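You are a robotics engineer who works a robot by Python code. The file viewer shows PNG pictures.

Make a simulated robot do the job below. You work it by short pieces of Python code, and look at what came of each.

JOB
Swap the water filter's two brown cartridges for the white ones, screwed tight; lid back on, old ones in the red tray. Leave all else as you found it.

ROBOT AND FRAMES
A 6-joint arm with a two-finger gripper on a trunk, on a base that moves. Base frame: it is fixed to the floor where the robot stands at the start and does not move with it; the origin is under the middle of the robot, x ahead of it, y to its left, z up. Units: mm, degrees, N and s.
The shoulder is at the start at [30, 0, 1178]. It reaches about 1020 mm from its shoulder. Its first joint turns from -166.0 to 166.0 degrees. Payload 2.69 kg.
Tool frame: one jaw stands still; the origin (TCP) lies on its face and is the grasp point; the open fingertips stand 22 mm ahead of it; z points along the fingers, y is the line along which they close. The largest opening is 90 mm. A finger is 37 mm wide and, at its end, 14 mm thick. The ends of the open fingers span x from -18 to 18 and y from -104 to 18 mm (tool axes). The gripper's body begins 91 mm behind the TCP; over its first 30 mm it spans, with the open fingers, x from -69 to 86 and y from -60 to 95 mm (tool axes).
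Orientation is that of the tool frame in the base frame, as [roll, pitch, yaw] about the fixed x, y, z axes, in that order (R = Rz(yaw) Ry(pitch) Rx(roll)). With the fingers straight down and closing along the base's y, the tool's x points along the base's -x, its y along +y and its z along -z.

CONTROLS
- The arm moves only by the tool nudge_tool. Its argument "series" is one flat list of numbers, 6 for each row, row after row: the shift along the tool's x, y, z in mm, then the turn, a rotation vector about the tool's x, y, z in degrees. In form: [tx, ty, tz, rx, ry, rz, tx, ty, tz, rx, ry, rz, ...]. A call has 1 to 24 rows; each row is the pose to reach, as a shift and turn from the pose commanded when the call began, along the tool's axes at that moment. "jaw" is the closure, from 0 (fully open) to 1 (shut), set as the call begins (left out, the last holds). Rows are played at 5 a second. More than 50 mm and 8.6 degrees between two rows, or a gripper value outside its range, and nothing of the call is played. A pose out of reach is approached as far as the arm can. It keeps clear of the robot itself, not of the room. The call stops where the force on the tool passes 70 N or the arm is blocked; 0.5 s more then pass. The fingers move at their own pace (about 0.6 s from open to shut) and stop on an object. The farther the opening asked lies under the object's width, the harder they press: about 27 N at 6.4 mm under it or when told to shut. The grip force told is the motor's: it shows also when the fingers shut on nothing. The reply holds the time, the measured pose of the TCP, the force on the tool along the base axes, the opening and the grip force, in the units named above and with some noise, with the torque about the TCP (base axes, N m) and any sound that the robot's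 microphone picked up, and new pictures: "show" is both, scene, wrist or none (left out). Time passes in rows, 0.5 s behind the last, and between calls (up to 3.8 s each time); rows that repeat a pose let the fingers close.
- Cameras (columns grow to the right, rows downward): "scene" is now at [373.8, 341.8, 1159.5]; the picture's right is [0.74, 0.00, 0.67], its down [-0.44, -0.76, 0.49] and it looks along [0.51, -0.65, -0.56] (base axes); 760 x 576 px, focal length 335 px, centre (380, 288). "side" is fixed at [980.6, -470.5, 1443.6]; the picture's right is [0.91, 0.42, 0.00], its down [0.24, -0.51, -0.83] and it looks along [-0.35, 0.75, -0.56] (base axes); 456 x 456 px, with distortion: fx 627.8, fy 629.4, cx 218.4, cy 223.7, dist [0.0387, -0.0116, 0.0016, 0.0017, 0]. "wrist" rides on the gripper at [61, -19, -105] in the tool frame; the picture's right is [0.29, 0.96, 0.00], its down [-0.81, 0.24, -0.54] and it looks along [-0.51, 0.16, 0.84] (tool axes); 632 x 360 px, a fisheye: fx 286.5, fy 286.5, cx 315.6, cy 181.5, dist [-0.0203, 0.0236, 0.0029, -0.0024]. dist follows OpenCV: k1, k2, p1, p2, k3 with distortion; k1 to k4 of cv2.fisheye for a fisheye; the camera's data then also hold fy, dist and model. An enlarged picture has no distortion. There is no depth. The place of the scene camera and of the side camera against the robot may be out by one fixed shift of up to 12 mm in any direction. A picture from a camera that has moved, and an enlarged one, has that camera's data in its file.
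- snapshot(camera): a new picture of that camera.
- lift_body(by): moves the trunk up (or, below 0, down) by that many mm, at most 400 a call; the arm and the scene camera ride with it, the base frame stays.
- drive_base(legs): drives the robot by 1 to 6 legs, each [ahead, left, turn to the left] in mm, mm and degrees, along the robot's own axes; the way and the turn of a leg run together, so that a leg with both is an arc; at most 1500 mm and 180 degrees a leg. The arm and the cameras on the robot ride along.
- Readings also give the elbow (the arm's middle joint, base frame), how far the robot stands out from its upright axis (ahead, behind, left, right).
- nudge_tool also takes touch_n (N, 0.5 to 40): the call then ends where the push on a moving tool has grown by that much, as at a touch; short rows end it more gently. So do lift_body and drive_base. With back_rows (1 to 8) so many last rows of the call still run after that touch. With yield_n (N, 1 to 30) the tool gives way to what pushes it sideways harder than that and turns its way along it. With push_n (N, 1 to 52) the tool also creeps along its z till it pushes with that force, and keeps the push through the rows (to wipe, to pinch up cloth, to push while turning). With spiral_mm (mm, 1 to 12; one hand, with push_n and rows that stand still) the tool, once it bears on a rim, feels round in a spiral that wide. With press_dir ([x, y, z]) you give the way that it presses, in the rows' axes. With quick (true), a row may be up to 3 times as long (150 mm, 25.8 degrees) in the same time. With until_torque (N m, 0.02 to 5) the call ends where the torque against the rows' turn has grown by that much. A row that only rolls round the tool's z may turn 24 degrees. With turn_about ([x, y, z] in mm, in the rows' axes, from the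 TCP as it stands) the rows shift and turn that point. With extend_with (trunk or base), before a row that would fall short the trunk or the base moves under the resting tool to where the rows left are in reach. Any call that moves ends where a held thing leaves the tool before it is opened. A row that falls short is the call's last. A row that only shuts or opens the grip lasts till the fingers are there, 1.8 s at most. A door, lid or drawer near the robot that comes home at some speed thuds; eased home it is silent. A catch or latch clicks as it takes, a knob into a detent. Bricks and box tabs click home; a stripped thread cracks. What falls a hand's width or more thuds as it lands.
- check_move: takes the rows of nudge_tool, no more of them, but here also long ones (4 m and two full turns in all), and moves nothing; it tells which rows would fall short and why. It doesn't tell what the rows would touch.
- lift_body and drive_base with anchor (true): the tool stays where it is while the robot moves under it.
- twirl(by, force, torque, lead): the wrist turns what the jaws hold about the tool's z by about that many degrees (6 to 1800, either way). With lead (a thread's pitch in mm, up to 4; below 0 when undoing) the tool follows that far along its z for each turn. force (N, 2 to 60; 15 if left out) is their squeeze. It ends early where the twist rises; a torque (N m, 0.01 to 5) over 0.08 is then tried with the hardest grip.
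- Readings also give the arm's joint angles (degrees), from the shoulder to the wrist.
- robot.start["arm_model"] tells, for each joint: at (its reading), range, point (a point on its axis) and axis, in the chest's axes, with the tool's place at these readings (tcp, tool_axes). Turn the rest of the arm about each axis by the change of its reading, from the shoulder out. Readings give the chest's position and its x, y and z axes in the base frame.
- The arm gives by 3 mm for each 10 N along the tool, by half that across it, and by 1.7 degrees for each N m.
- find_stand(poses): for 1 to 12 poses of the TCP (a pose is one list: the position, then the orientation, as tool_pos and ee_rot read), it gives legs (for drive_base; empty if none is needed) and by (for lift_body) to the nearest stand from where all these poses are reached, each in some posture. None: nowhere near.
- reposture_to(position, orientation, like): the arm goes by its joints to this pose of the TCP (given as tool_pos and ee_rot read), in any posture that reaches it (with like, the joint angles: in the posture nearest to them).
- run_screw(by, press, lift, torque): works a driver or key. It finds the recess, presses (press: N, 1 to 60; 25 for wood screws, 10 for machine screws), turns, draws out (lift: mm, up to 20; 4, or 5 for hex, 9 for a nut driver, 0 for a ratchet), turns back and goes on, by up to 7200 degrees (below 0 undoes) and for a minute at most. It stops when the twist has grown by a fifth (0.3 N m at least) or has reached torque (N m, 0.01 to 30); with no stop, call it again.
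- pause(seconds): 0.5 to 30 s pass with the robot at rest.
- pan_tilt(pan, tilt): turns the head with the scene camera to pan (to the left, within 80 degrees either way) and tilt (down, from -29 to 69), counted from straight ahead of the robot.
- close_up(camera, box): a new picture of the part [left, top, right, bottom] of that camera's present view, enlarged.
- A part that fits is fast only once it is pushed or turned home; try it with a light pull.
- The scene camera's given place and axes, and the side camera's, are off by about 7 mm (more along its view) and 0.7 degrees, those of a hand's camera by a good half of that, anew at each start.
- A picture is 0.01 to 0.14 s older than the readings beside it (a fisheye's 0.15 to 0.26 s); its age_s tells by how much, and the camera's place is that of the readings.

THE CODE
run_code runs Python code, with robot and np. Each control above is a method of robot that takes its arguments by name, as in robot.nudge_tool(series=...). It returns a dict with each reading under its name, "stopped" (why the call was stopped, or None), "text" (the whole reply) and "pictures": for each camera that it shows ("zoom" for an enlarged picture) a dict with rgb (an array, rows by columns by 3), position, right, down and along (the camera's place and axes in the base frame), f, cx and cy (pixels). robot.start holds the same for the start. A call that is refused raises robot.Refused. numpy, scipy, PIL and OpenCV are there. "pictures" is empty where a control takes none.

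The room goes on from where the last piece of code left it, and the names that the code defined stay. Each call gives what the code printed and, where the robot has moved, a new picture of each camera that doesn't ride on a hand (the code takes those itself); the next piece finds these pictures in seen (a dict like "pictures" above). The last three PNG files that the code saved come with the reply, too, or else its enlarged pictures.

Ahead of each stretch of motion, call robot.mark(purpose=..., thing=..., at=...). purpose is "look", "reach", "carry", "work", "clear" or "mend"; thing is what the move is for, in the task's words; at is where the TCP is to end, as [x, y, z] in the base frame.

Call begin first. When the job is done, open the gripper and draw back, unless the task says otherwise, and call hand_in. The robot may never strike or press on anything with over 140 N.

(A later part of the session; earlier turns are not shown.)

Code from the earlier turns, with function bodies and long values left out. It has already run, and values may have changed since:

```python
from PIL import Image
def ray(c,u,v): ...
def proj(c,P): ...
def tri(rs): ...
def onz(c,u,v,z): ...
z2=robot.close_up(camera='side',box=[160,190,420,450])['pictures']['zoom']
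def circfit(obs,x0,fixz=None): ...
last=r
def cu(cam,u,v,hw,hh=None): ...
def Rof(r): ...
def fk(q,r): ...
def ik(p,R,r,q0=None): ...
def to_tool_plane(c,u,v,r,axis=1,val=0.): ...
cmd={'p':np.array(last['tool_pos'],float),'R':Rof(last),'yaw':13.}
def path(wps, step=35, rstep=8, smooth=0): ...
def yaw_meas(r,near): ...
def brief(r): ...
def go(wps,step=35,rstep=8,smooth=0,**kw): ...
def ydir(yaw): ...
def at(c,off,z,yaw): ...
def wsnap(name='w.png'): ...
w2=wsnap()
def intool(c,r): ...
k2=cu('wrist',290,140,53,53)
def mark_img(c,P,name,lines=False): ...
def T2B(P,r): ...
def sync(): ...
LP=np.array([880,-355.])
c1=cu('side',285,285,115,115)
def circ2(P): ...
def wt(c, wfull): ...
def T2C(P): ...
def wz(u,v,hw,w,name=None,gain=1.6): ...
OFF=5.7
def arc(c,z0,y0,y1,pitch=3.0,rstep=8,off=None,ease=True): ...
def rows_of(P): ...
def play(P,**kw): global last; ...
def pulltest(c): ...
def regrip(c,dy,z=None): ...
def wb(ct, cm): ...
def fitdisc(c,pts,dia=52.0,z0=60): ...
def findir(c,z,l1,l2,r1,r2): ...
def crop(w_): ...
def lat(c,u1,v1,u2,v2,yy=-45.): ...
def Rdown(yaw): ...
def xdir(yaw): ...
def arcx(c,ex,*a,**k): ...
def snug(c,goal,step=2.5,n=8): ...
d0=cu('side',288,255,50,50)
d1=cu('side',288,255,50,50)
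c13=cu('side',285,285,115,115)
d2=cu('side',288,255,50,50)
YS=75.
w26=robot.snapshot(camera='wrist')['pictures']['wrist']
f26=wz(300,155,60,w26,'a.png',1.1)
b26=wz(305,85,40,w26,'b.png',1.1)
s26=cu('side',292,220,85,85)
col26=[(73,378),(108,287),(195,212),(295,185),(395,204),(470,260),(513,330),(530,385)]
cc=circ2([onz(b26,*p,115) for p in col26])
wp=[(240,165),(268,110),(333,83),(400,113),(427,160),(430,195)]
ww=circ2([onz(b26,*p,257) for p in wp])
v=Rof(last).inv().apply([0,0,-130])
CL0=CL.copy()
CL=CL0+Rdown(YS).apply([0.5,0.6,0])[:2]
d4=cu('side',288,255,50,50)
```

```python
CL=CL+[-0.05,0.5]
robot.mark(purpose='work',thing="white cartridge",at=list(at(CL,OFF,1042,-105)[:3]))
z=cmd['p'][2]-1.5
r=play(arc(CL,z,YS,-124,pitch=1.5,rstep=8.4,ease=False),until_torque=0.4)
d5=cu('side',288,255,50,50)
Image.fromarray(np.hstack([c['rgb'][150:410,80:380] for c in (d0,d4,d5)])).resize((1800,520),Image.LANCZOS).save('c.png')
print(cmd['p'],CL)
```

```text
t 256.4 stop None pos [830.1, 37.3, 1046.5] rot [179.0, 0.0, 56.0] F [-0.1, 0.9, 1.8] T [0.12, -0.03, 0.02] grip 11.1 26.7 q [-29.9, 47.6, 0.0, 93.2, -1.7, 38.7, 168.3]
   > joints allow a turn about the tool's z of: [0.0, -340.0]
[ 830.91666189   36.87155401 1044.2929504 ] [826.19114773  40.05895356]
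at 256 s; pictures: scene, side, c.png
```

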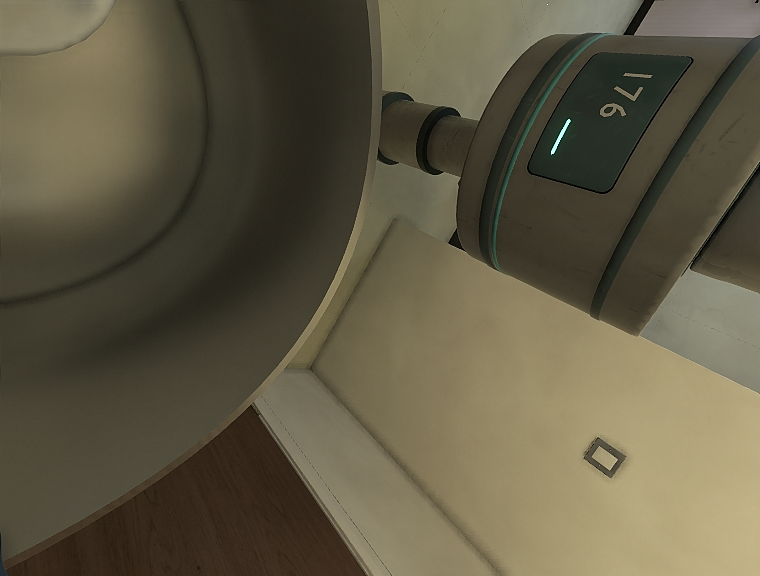

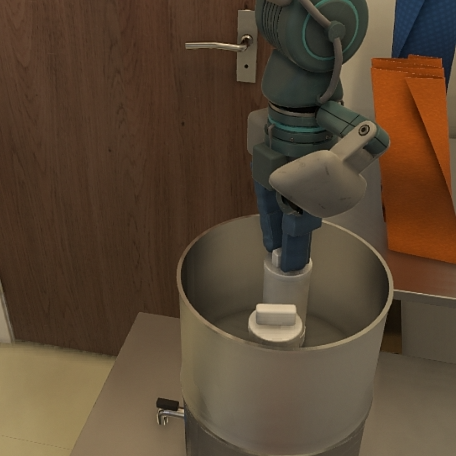

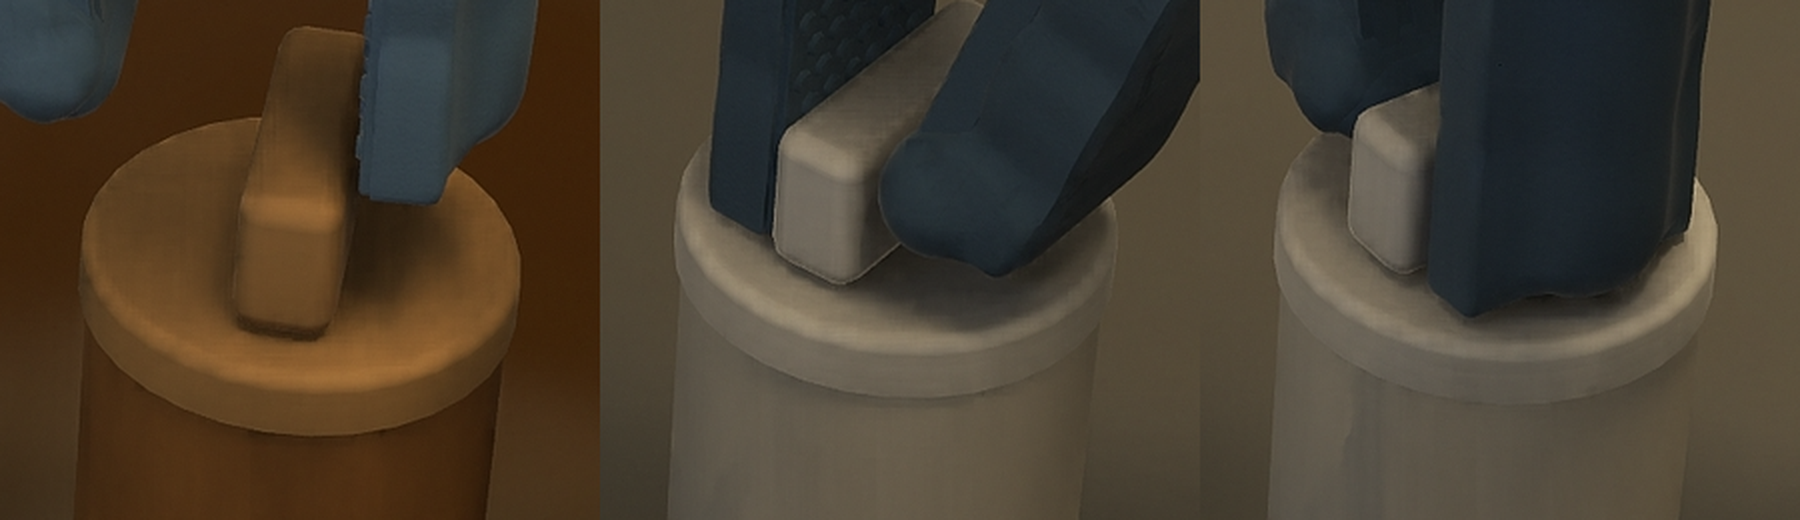

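```python
zg=cmd['p'][2]+1.3;tot=199;good=True
for i in range(4):
    if not regrip(CL,180,zg): good=False;break
    r=play(arc(CL,zg-0.2,cmd['yaw'],-124,pitch=1.5,rstep=14),until_torque=0.25);tot+=56-cmd['yaw'];zg-=0.78
    print('total',tot)
    if r['stopped'] or np.linalg.norm(r['contact_force'])>10: good=False;break
if good and regrip(CL,180,zg):
    P=arc(CL,zg-0.2,56,-84,pitch=1.5,rstep=14);z=P[-1][2]
    r=play(P+[at(CL,OFF,z,y) for y in (-90,-95,-99,-102,-104)],until_torque=0.6)
    if not r['stopped']: snug(CL,0.55,step=1.8,n=5)
d6=cu('side',288,255,50,50)
Image.fromarray(np.hstack([c['rgb'][150:410,80:380] for c in (d0,d5,d6)])).resize((1800,520),Image.LANCZOS).save('c.png')
w28=wsnap()
```

```text
t 260.4 stop None pos [819.8, 44.3, 1046.3] rot [178.8, 0.1, -124.1] F [-0.3, 0.1, 0.0] T [-0.03, 0.0, 0.02] grip 25.2 0.0 q [-30.2, 47.4, 0.0, 93.6, 2.0, 38.9, -14.2]
   > joints allow a turn about the tool's z of: [180.0, -150.0]
t 261.4 stop None pos [818.6, 43.5, 1046.9] rot [178.6, 0.1, -124.1] F [-1.9, -1.2, 0.2] T [0.04, 0.05, -0.01] grip 11.1 26.8 q [-30.0, 47.5, 0.0, 93.4, 2.1, 39.0, -14.5]
   > joints allow a turn about the tool's z of: [180.0, -150.0]
t 264.6 stop None pos [829.0, 39.3, 1045.7] rot [178.8, 0.0, 55.9] F [1.4, 4.7, 0.6] T [-0.19, 0.16, 0.01] grip 11.1 27.3 q [-30.0, 47.6, 0.0, 93.4, -1.9, 38.5, 168.6]
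   > joints allow a turn about the tool's z of: [0.0, -340.0]
total 379.0
t 269.8 stop None pos [819.1, 43.4, 1046.7] rot [178.9, 0.1, -124.1] F [0.7, 0.2, 0.1] T [0.01, -0.04, -0.01] grip 25.1 0.0 q [-30.2, 47.4, 0.0, 93.6, 1.8, 38.9, -14.0]
   > joints allow a turn about the tool's z of: [180.0, -150.0]
t 270.8 stop None pos [821.0, 44.7, 1045.5] rot [178.7, -0.1, -124.2] F [1.2, 1.2, 0.6] T [0.04, 0.05, -0.02] grip 11.3 26.5 q [-30.1, 47.5, 0.0, 93.5, 1.9, 39.0, -14.2]
   > joints allow a turn about the tool's z of: [180.0, -150.0]
t 273.9 stop None pos [829.8, 37.0, 1044.5] rot [178.8, 0.0, 55.7] F [0.7, 5.1, 0.0] T [-0.13, 0.1, -0.01] grip 11.3 26.7 q [-30.0, 47.6, 0.0, 93.5, -1.9, 38.3, 168.7]
   > joints allow a turn about the tool's z of: [0.0, -340.0]
total 559.0
t 278.9 stop None pos [820.6, 45.7, 1045.2] rot [178.8, 0.1, -124.0] F [-0.8, -0.2, -1.3] T [0.01, 0.0, -0.01] grip 25.3 0.1 q [-30.2, 47.5, 0.0, 93.6, 1.8, 38.8, -14.2]
   > joints allow a turn about the tool's z of: [180.0, -150.0]
t 279.9 stop None pos [820.4, 44.9, 1045.1] rot [178.6, 0.1, -124.0] F [0.0, -0.5, 0.7] T [0.04, 0.05, -0.02] grip 11.1 26.9 q [-30.1, 47.7, 0.0, 93.3, 2.0, 39.1, -14.4]
   > joints allow a turn about the tool's z of: [180.0, -150.0]
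t 283.1 stop None pos [830.2, 37.2, 1044.1] rot [178.8, 0.0, 55.9] F [1.5, 4.2, 1.0] T [-0.03, 0.05, 0.02] grip 11.1 26.5 q [-30.0, 47.8, 0.0, 93.3, -1.9, 38.4, 168.6]
   > joints allow a turn about the tool's z of: [0.0, -340.0]
total 739.0
t 287.7 stop None pos [819.4, 44.4, 1043.7] rot [178.8, 0.1, -124.3] F [0.2, 0.0, 0.4] T [0.01, -0.03, -0.04] grip 25.2 0.1 q [-30.2, 47.6, 0.0, 93.6, 1.9, 38.7, -13.9]
   > joints allow a turn about the tool's z of: [180.0, -150.0]
t 288.4 stop None pos [819.5, 44.9, 1043.7] rot [178.7, 0.2, -124.3] F [2.1, -0.3, 0.7] T [0.06, 0.07, 0.0] grip 11.1 26.8 q [-30.1, 47.7, 0.0, 93.5, 2.1, 38.8, -14.2]
   > joints allow a turn about the tool's z of: [180.0, -150.0]
t 291.7 stop None pos [830.0, 39.3, 1042.8] rot [178.6, 0.0, 55.6] F [1.0, 3.5, 0.1] T [-0.12, 0.12, 0.0] grip 11.1 26.6 q [-30.1, 47.8, 0.0, 93.5, -2.2, 38.2, 169.1]
   > joints allow a turn about the tool's z of: [0.0, -340.0]
total 919.0
t 295.9 stop None pos [818.4, 44.4, 1043.9] rot [178.7, 0.2, -124.0] F [-0.6, -0.3, 0.5] T [-0.02, 0.02, 0.02] grip 25.1 0.0 q [-30.1, 47.6, 0.0, 93.7, 2.1, 38.6, -14.5]
   > joints allow a turn about the tool's z of: [180.0, -150.0]
t 296.9 stop None pos [819.5, 43.0, 1043.7] rot [178.6, 0.1, -124.2] F [-1.5, -1.3, -0.4] T [-0.02, 0.07, -0.02] grip 11.5 27.7 q [-30.0, 47.8, 0.0, 93.4, 2.3, 38.8, -14.6]
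   > joints allow a turn about the tool's z of: [180.0, -150.0]
t 300.4 stop None pos [832.0, 41.7, 1041.8] rot [178.6, -0.1, 76.0] F [2.2, 4.4, -0.1] T [-0.01, 0.05, 0.19] grip 11.5 27.6 q [-30.0, 47.9, 0.0, 93.3, -1.9, 37.7, 148.4]
   > joints allow a turn about the tool's z of: [20.0, -320.0]
t 301.0 stop None pos [832.1, 41.7, 1041.7] rot [178.6, 0.0, 74.7] F [1.8, 5.1, 0.3] T [0.01, 0.13, 0.27] grip 11.5 26.9 q [-30.1, 48.0, 0.0, 93.2, -1.9, 37.8, 150.0]
   > joints allow a turn about the tool's z of: [20.0, -320.0]
  yaw cmd -105.8 meas -105.3 Tz 0.27
t 301.8 stop None pos [833.6, 39.2, 1042.9] rot [178.4, -0.2, 72.6] F [5.2, 1.1, 0.4] T [-0.03, 0.04, 0.43] grip 11.5 26.8 q [-30.0, 47.9, 0.0, 93.4, -2.1, 37.6, 151.9]
   > joints allow a turn about the tool's z of: [20.0, -320.0]
  yaw cmd -107.6 meas -107.4 Tz 0.43
t 302.5 stop None pos [832.7, 37.2, 1043.9] rot [178.4, 0.0, 70.9] F [5.9, -4.1, -0.5] T [-0.18, -0.08, 0.42] grip 11.5 27.2 q [-29.9, 47.8, 0.0, 93.4, -2.2, 37.8, 153.8]
   > joints allow a turn about the tool's z of: [20.0, -320.0]
  yaw cmd -109.4 meas -109.1 Tz 0.42
t 303.3 stop None pos [830.9, 37.2, 1043.6] rot [178.6, 0.1, 68.9] F [4.1, -6.3, 1.1] T [-0.28, -0.08, 0.34] grip 11.5 26.4 q [-30.0, 47.9, 0.0, 93.4, -2.3, 38.1, 155.8]
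   > joints allow a turn about the tool's z of: [10.0, -320.0]
  yaw cmd -111.2 meas -111.1 Tz 0.34
t 304.0 stop None pos [830.5, 35.6, 1043.3] rot [178.7, 0.2, 66.8] F [0.0, -7.9, -1.0] T [-0.15, 0.05, 0.07] grip 11.5 27.3 q [-29.9, 47.9, 0.0, 93.5, -2.3, 38.1, 158.0]
   > joints allow a turn about the tool's z of: [10.0, -330.0]
  yaw cmd -113.0 meas -113.2 Tz 0.07
at 304 s; pictures: scene, side, c.png, w.png
```

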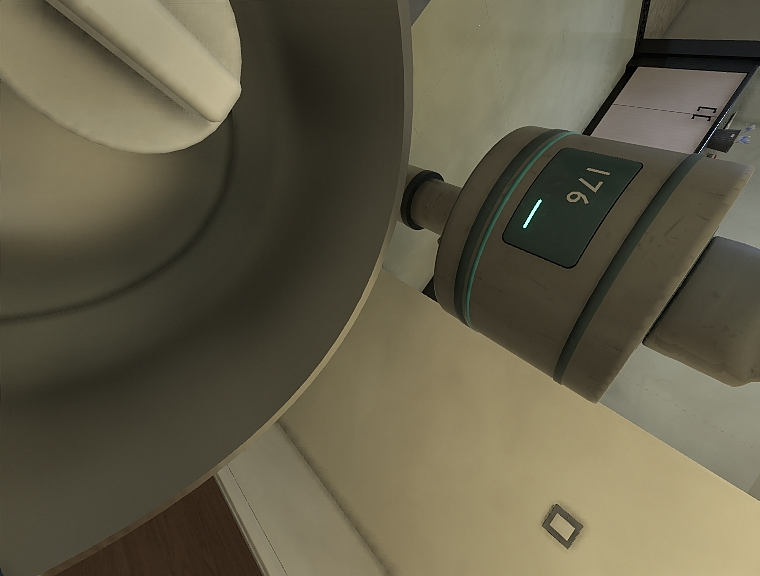

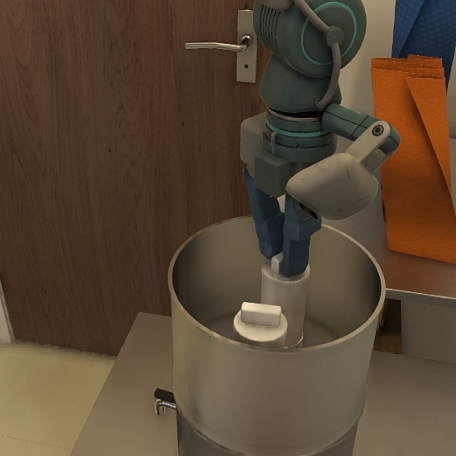

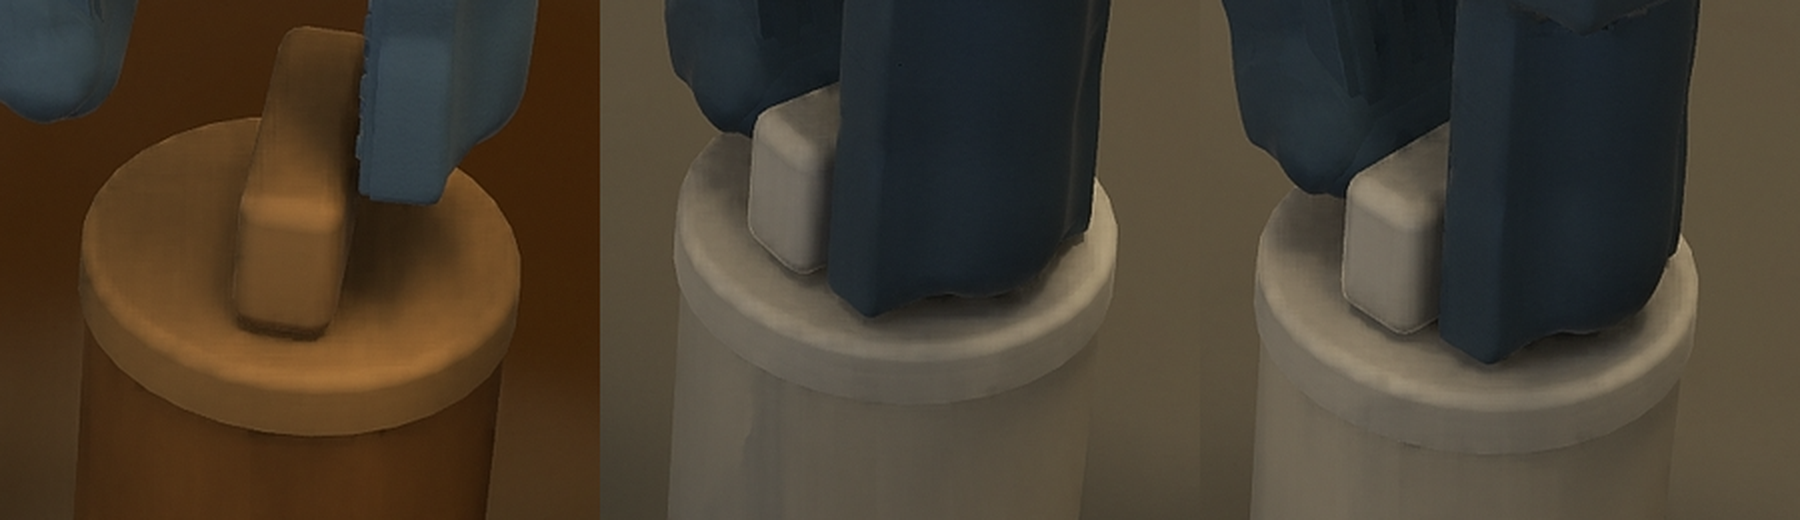

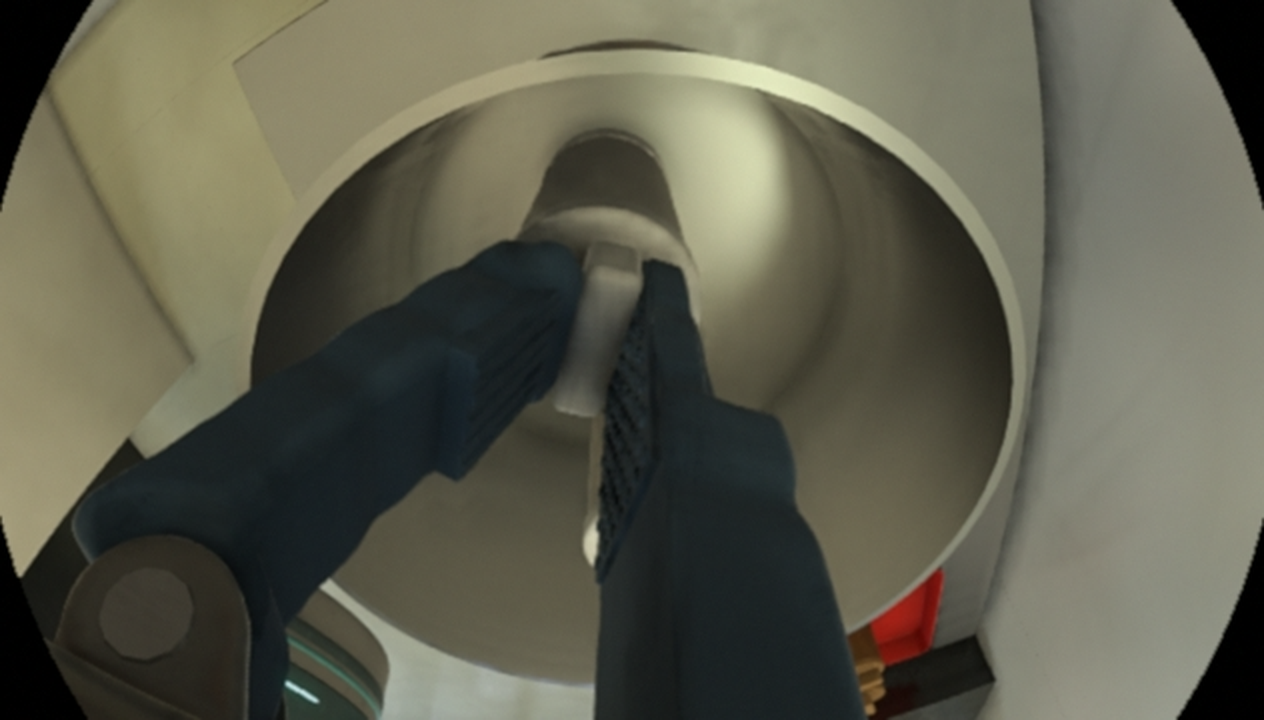

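```python
c14=cu('side',285,285,115,115);Image.fromarray(c14['rgb']).resize((912,912),Image.LANCZOS).save('a.png')
c15=cu('side',262,322,38,38);Image.fromarray(c15['rgb']).resize((912,912),Image.LANCZOS).save('b.png')
Image.fromarray(c13['rgb'][240:392,130:282]).resize((912,912),Image.LANCZOS).save('c.png')
```

```text
at 304 s; pictures: a.png, b.png, c.png
```

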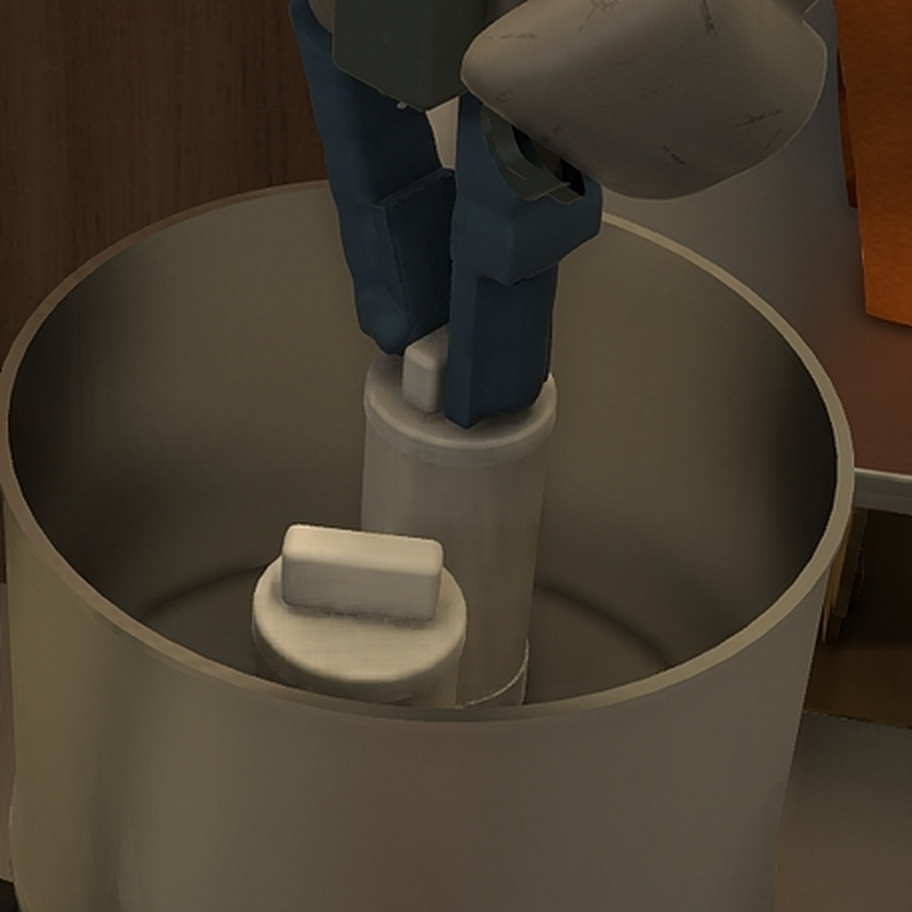

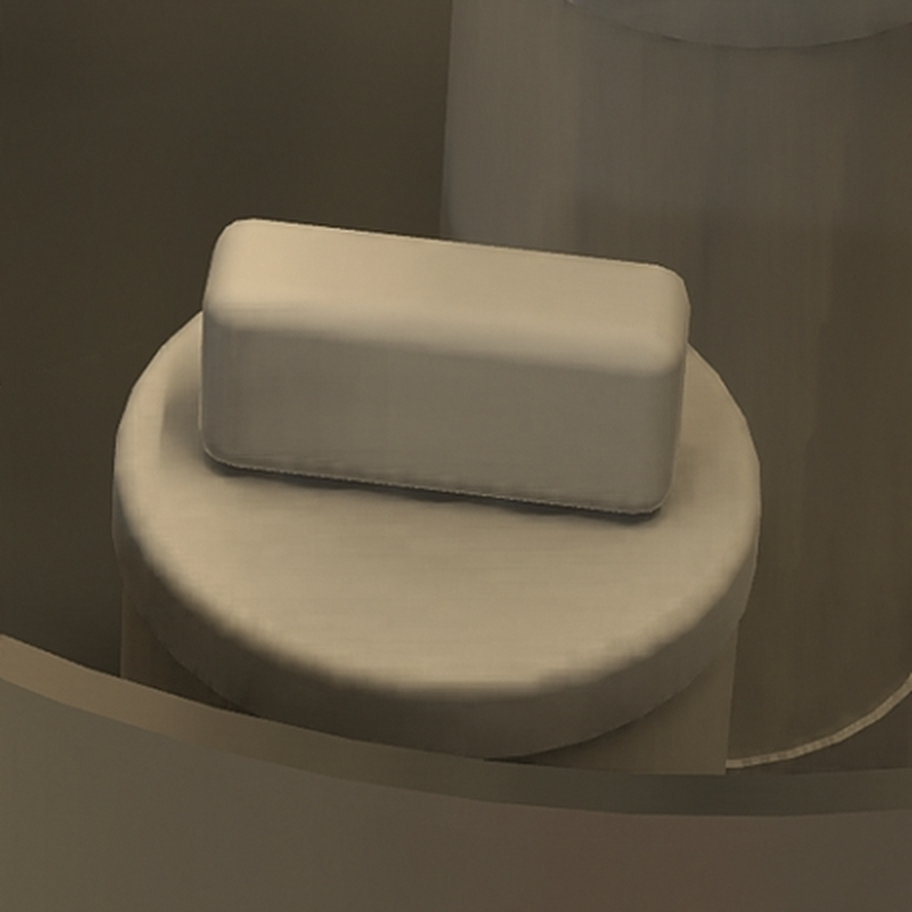

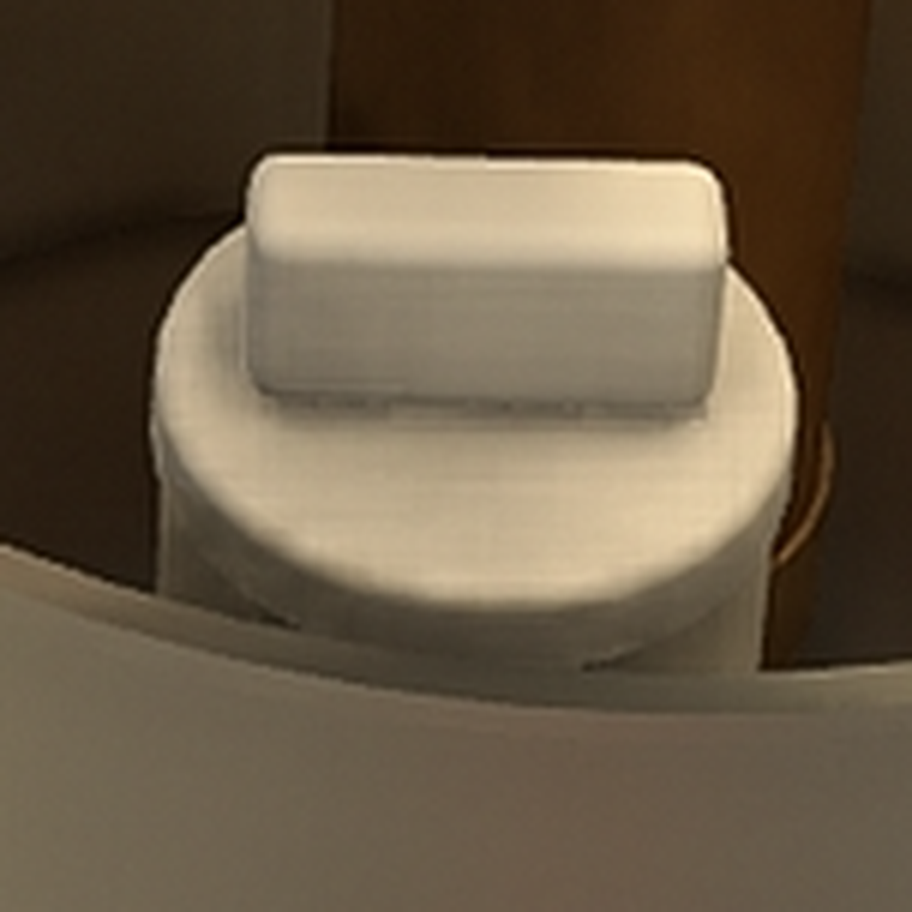

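```python
def ang(a,b): d=b-a;return np.degrees(np.arctan2(d[1],d[0]))
print('fin now',ang(onz(c15,260/2,220/2,1047),onz(c15,655/2,264/2,1047)),'before',ang(onz(c13,130+280/6,240+154/6,1047),onz(c13,130+690/6,240+162/6,1047)))
Rn=onz(c15,447/2,297/2,1048);Rb=onz(c13,130+486/6-.5,240+210/6-.5,1048)
Ln=onz(d6,80+(1477-1200)/2,150+453/2,1022);Lb=onz(d0,80+298/2,150+435/2,1022)
print('R shift',Rn-Rb,'L shift',Ln-Lb)
v0=np.array([-20.1,89.6]);v1=v0+(Ln-Lb)[:2]-(Rn-Rb)[:2];print('turn',ang(0,v1)-ang(0,v0),np.linalg.norm(v1),'centre shift',((Rn-Rb)+(Ln-Lb))/2)
def rimfit(c,pts): return circ2([onz(c,u/2,v/2,1056) for u,v in pts])
r0=rimfit(c1,[(28,420),(440,173),(887,470),(510,719),(150,626),(800,633),(150,245),(750,260)])
r1=rimfit(c14,[(0,372),(320,182),(854,470),(490,722),(100,614),(780,625),(120,244),(740,283),(0,487)])
print(r0,r1,r1[0]-r0[0])
```

```text
fin now 15.40636429582849 before 23.270082320450317
R shift [-12.23474575  -6.19400825   0.        ] L shift [-1.08750622 -3.99167435  0.        ]
turn -7.073865405968519 92.2378470581579 centre shift [-6.66112598 -5.0928413   0.        ]
(array([835.89974158,  -6.50139733]), np.float64(105.0504679005379), np.float64(0.8651511431167094)) (array([828.50276078, -11.69677122]), np.float64(104.70941190546557), np.float64(0.4401816854133966)) [-7.39698079 -5.19537389]
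at 304 s; pictures: none, as the robot has not moved
```

```python
z=cmd['p'][2];y=cmd['yaw'];CL2=CL+[-0.6,-2.8]
robot.mark(purpose='clear',thing="white cartridge",at=list(at(CL2,8,z+45,y)[:3]))
play([at(CL2,OFF,z,y),at(CL2,6.8,z+1,y),at(CL2,8,z+10,y),at(CL2,8,z+26,y),at(CL2,8,z+48,y)],jaw=0.62)
TILT=0.
robot.mark(purpose='reach',thing="water filter's lid",at=[877,-337,808])
go([at(CL2+[3,-20],8,1125,y+12),at(LP+[-10,70],20,1090,0),at(LP,20,980,13),at(LP,20,852,13)],step=42,rstep=8.2,smooth=22)
w29=wsnap()
c16=cu('side',280,285,115,115);Image.fromarray(c16['rgb']).resize((912,912),Image.LANCZOS).save('c.png')
```

```text
t 305.6 stop None pos [831.1, 33.9, 1091.5] rot [178.7, -0.1, 66.8] F [0.0, -0.4, 0.3] T [0.03, -0.02, 0.02] grip 34.0 0.1 q [-29.6, 43.0, 0.0, 94.0, -1.7, 42.2, 157.0]
   > joints allow a turn about the tool's z of: [10.0, -330.0]
t 310.9 stop None pos [874.7, -333.9, 852.0] rot [179.8, -0.1, -166.9] F [0.1, 0.2, 0.1] T [-0.01, -0.04, -0.03] grip 34.0 0.1 q [9.2, 63.4, 0.0, 106.7, 1.3, 9.8, -10.5]
   > joints allow a turn about the tool's z of: [180.0, -160.0]
at 311 s; pictures: scene, side, w.png, c.png
```

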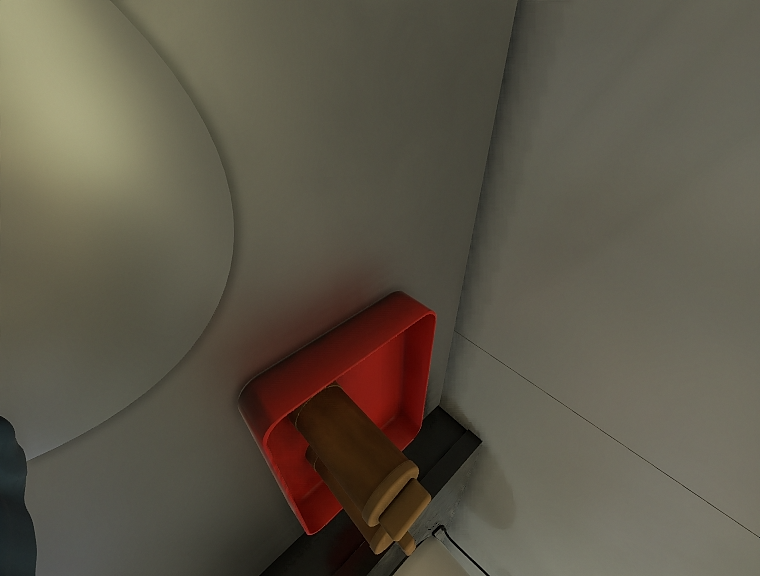

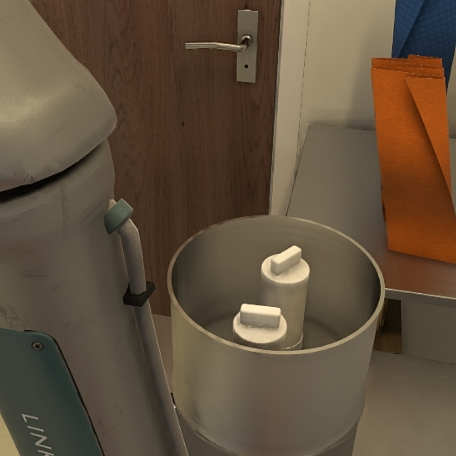

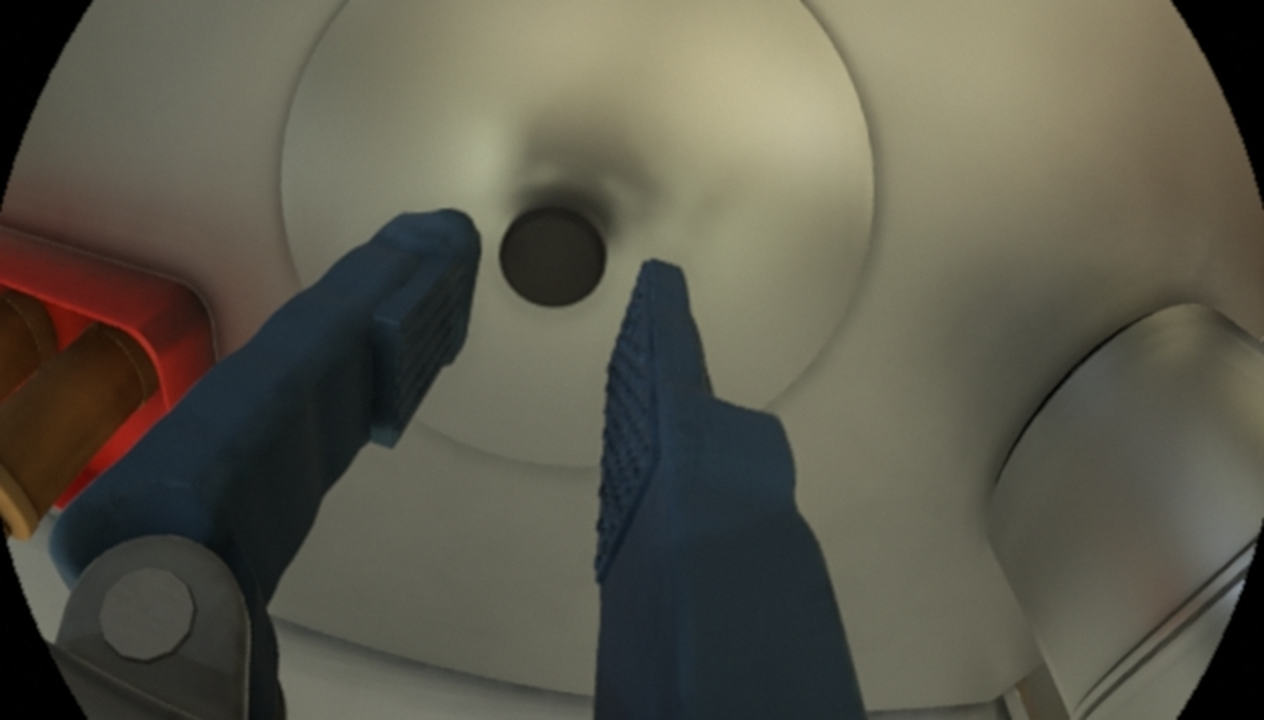

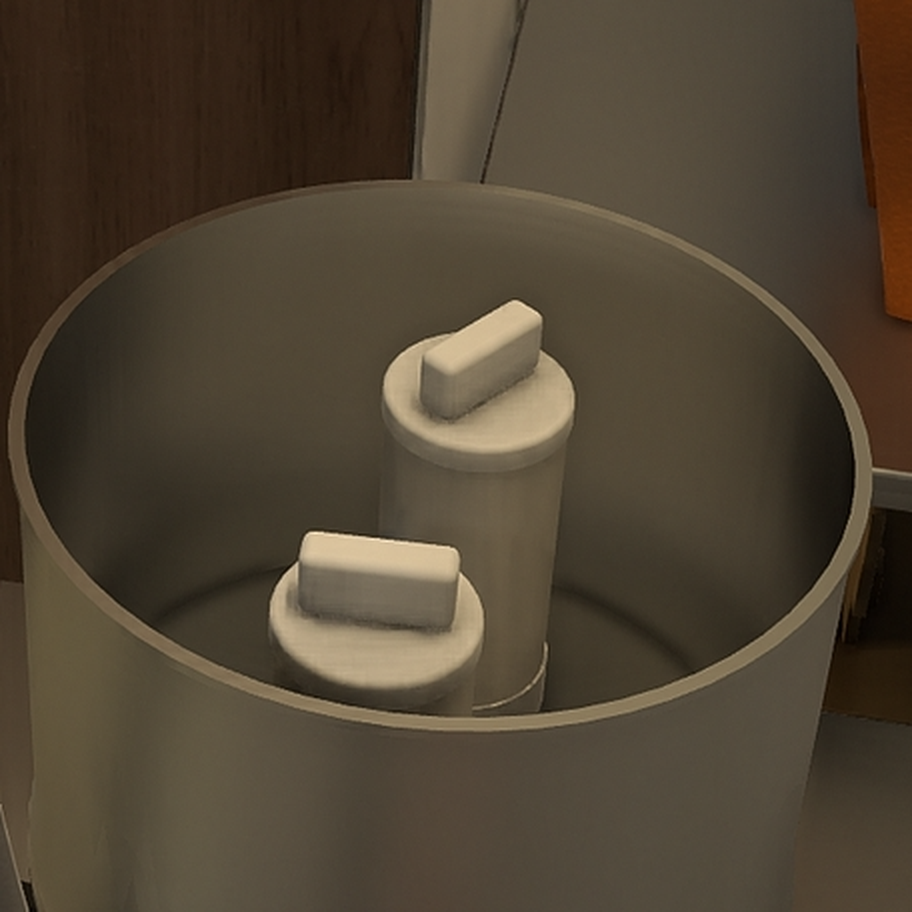

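```python
w29=robot.snapshot(camera='wrist')['pictures']['wrist']
k29=wz(290,140,53,w29,'a.png',1.3)
```

```text
at 311 s; pictures: a.png
```

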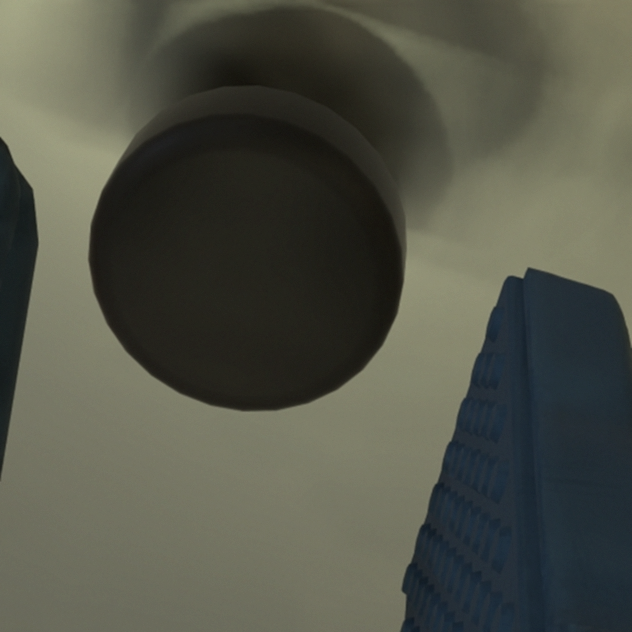

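```python
k2t=wt(k2,w2)
a=onz(k2t,250,246,45);b=onz(k29,246,263,45);print(a,b)
r2_=rimfit(c16,[(8,430),(420,180),(872,475),(490,731),(150,648),(780,647),(150,242),(750,277)]);print(r2_,r2_[0]-r0[0])
SH=r2_[0]-r0[0]
KT=T2C([0.9+b[0]-a[0],-21.2+b[1]-a[1],0])[:2];zl=cmd['p'][2]-44.3;print(KT)
go([at(KT,18.5,zl+18,13),at(KT,16.5,zl,13)],step=16,smooth=4,jaw=0.45)
g=at(KT,15.8,zl,13)
r=play([g]*3,jaw=1.0)
LG=np.array([829.3,8.8])+SH-(np.array(r['tool_pos'][:2])-cmd['p'][:2])*0.5
if 28<r['grip_width']<33:
    robot.mark(purpose='carry',thing="water filter's lid",at=[LG[0],LG[1],1084])
    go([g+[0,0,170,0],[862,-290,1135,13],[LG[0]+3,LG[1]-20,1135,13],[LG[0],LG[1],1108,13]],step=42,smooth=25)
w30=wsnap()
c17=cu('side',280,265,120,120);Image.fromarray(c17['rgb']).resize((912,912),Image.LANCZOS).save('c.png')
```

```text
[  1.22757597 -21.25844061  45.        ] [ -0.62281609 -21.23592649  45.        ]
(array([828.99405234, -13.49241544]), np.float64(105.06367985552211), np.float64(0.5274318607636602)) [-6.90568924 -6.99101811]
[ 881.19091026 -355.93351529]
t 312.1 stop None pos [876.7, -338.2, 806.1] rot [179.7, 0.1, -167.1] F [-0.6, 0.2, -0.3] T [-0.02, -0.01, -0.01] grip 49.2 0.0 q [9.8, 69.5, 0.0, 102.6, 2.6, 7.7, -12.3]
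   > joints allow a turn about the tool's z of: [180.0, -160.0]
t 313.3 stop None pos [877.6, -339.1, 806.8] rot [179.5, -0.1, -167.0] F [0.4, 0.3, -0.1] T [0.08, 0.01, 0.05] grip 30.1 27.0 q [10.0, 69.5, 0.0, 102.5, 3.5, 8.0, -13.3]
   > mean force: [-0.05, -0.2, 0.46]
   > joints allow a turn about the tool's z of: [180.0, -160.0]
t 317.9 stop None pos [822.1, 2.2, 1109.0] rot [179.7, 0.1, -167.2] F [0.5, 0.6, -2.0] T [0.05, 0.07, -0.01] grip 30.1 26.7 q [-27.2, 38.5, 0.0, 99.4, 0.4, 41.7, 27.1]
   > joints allow a turn about the tool's z of: [140.0, -200.0]
at 318 s; pictures: scene, side, w.png, c.png
```

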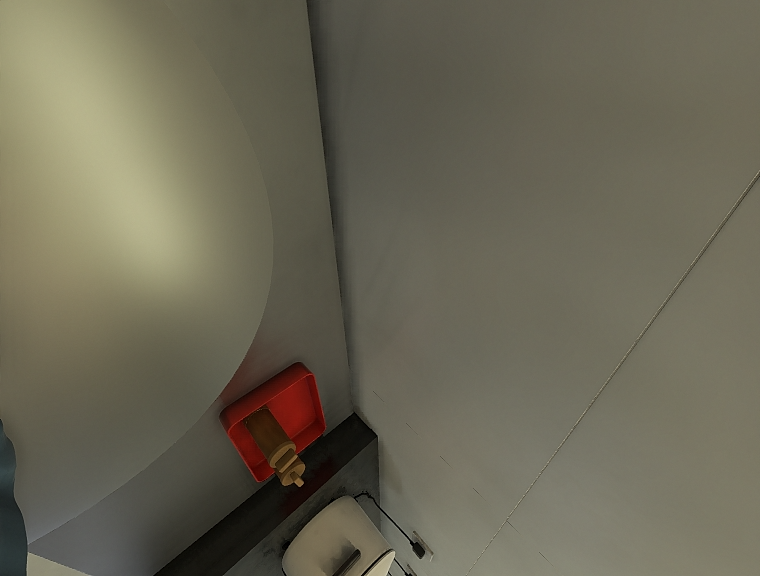

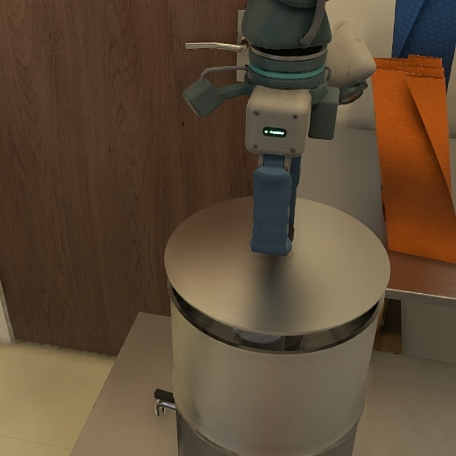

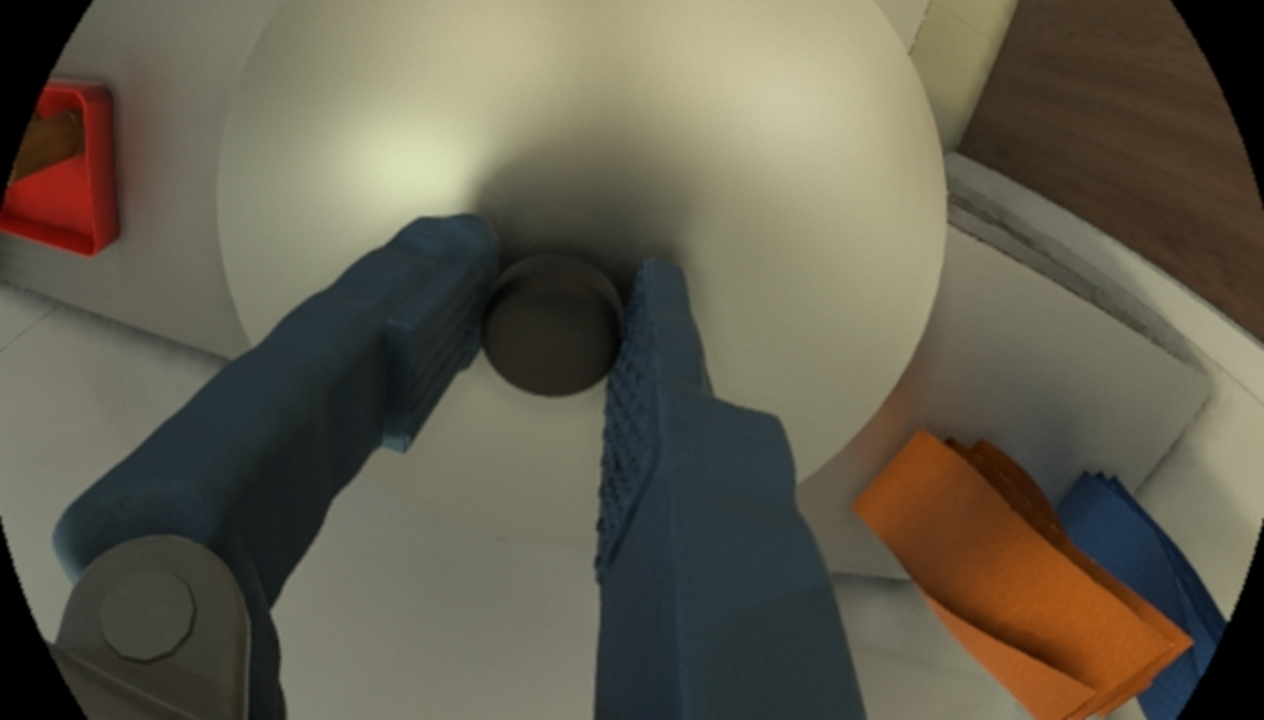

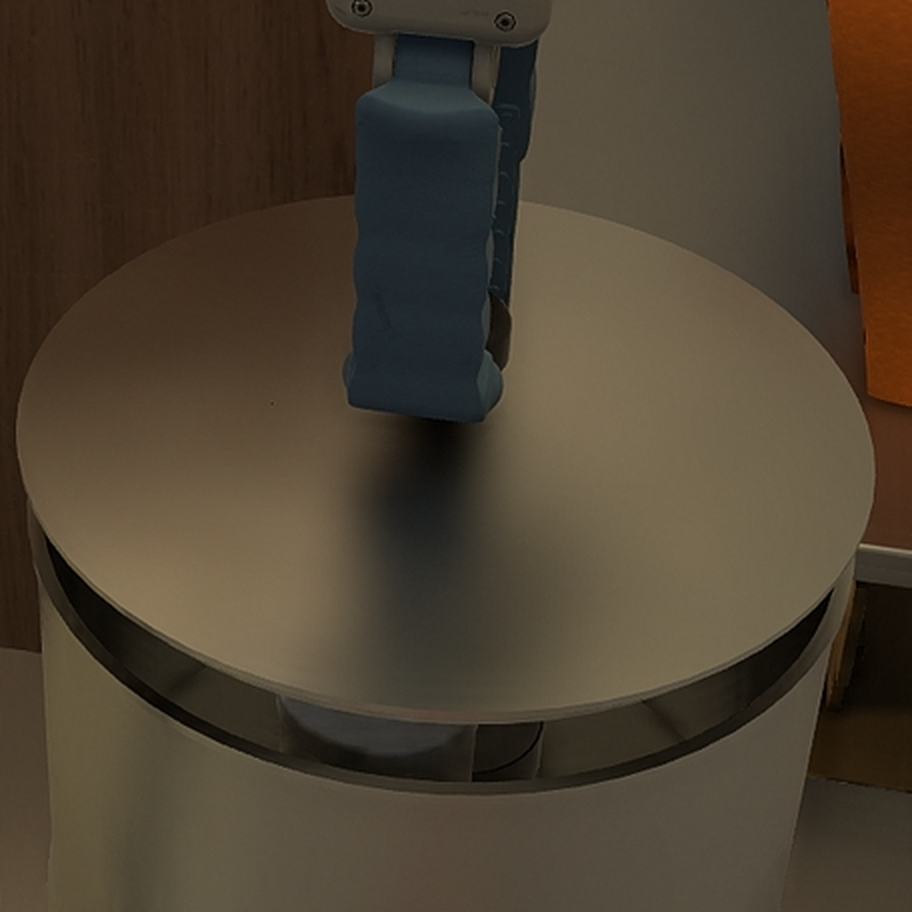

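```python
l0=circ2([onz(z2,*p,1057) for p in [(28,150),(220,39),(413,170),(230,282),(110,257),(350,255)]])
l1=circ2([onz(c17,u/2,v/2,1057+24.2) for u,v in [(17,430),(350,195),(876,470),(480,723),(150,640),(780,645),(140,252),(740,287)]])
print(l0,l1,'lid minus rim: start',l0[0]-r0[0],'now',l1[0]-r2_[0])
e=np.clip(r2_[0]-l1[0],-2,2)*0.6;print(e)
LG2=LG+e
r=go([[LG2[0],LG2[1],1098,13],[LG2[0],LG2[1],1079,13]],step=2.2,touch_n=4)
w31=wsnap()
c18=cu('side',280,265,120,120);Image.fromarray(c18['rgb']).resize((912,912),Image.LANCZOS).save('c.png')
```

```text
(array([834.57612443,  -5.35821899]), np.float64(106.27068734107941), np.float64(0.8181265431231846)) (array([828.0544932 , -15.28594522]), np.float64(106.73266052796232), np.float64(1.2698348170866556)) lid minus rim: start [-1.32361715  1.14317834] now [-0.93955914 -1.79352977]
[0.56373548 1.07611786]
t 321.3 stop stopped in row 15: the force on the tool changed by as much as was asked; the commanded pose now lies on the row's line, as far along as the tool got pos [821.8, 1.9, 1084.4] rot [179.4, -0.1, -167.1] F [-0.3, 0.1, -2.2] T [0.04, 0.08, -0.01] grip 30.1 27.1 q [-27.2, 40.9, 0.0, 99.8, 0.9, 38.8, 26.7]
   > joints allow a turn about the tool's z of: [140.0, -200.0]
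   > stopped in row 15: the force on the tool changed by as much as was asked; the commanded pose now lies on the row's line, as far along as the tool got
   cmd [ 823.     2.2 1083.5   13. ]
at 321 s; pictures: scene, side, w.png, c.png
```

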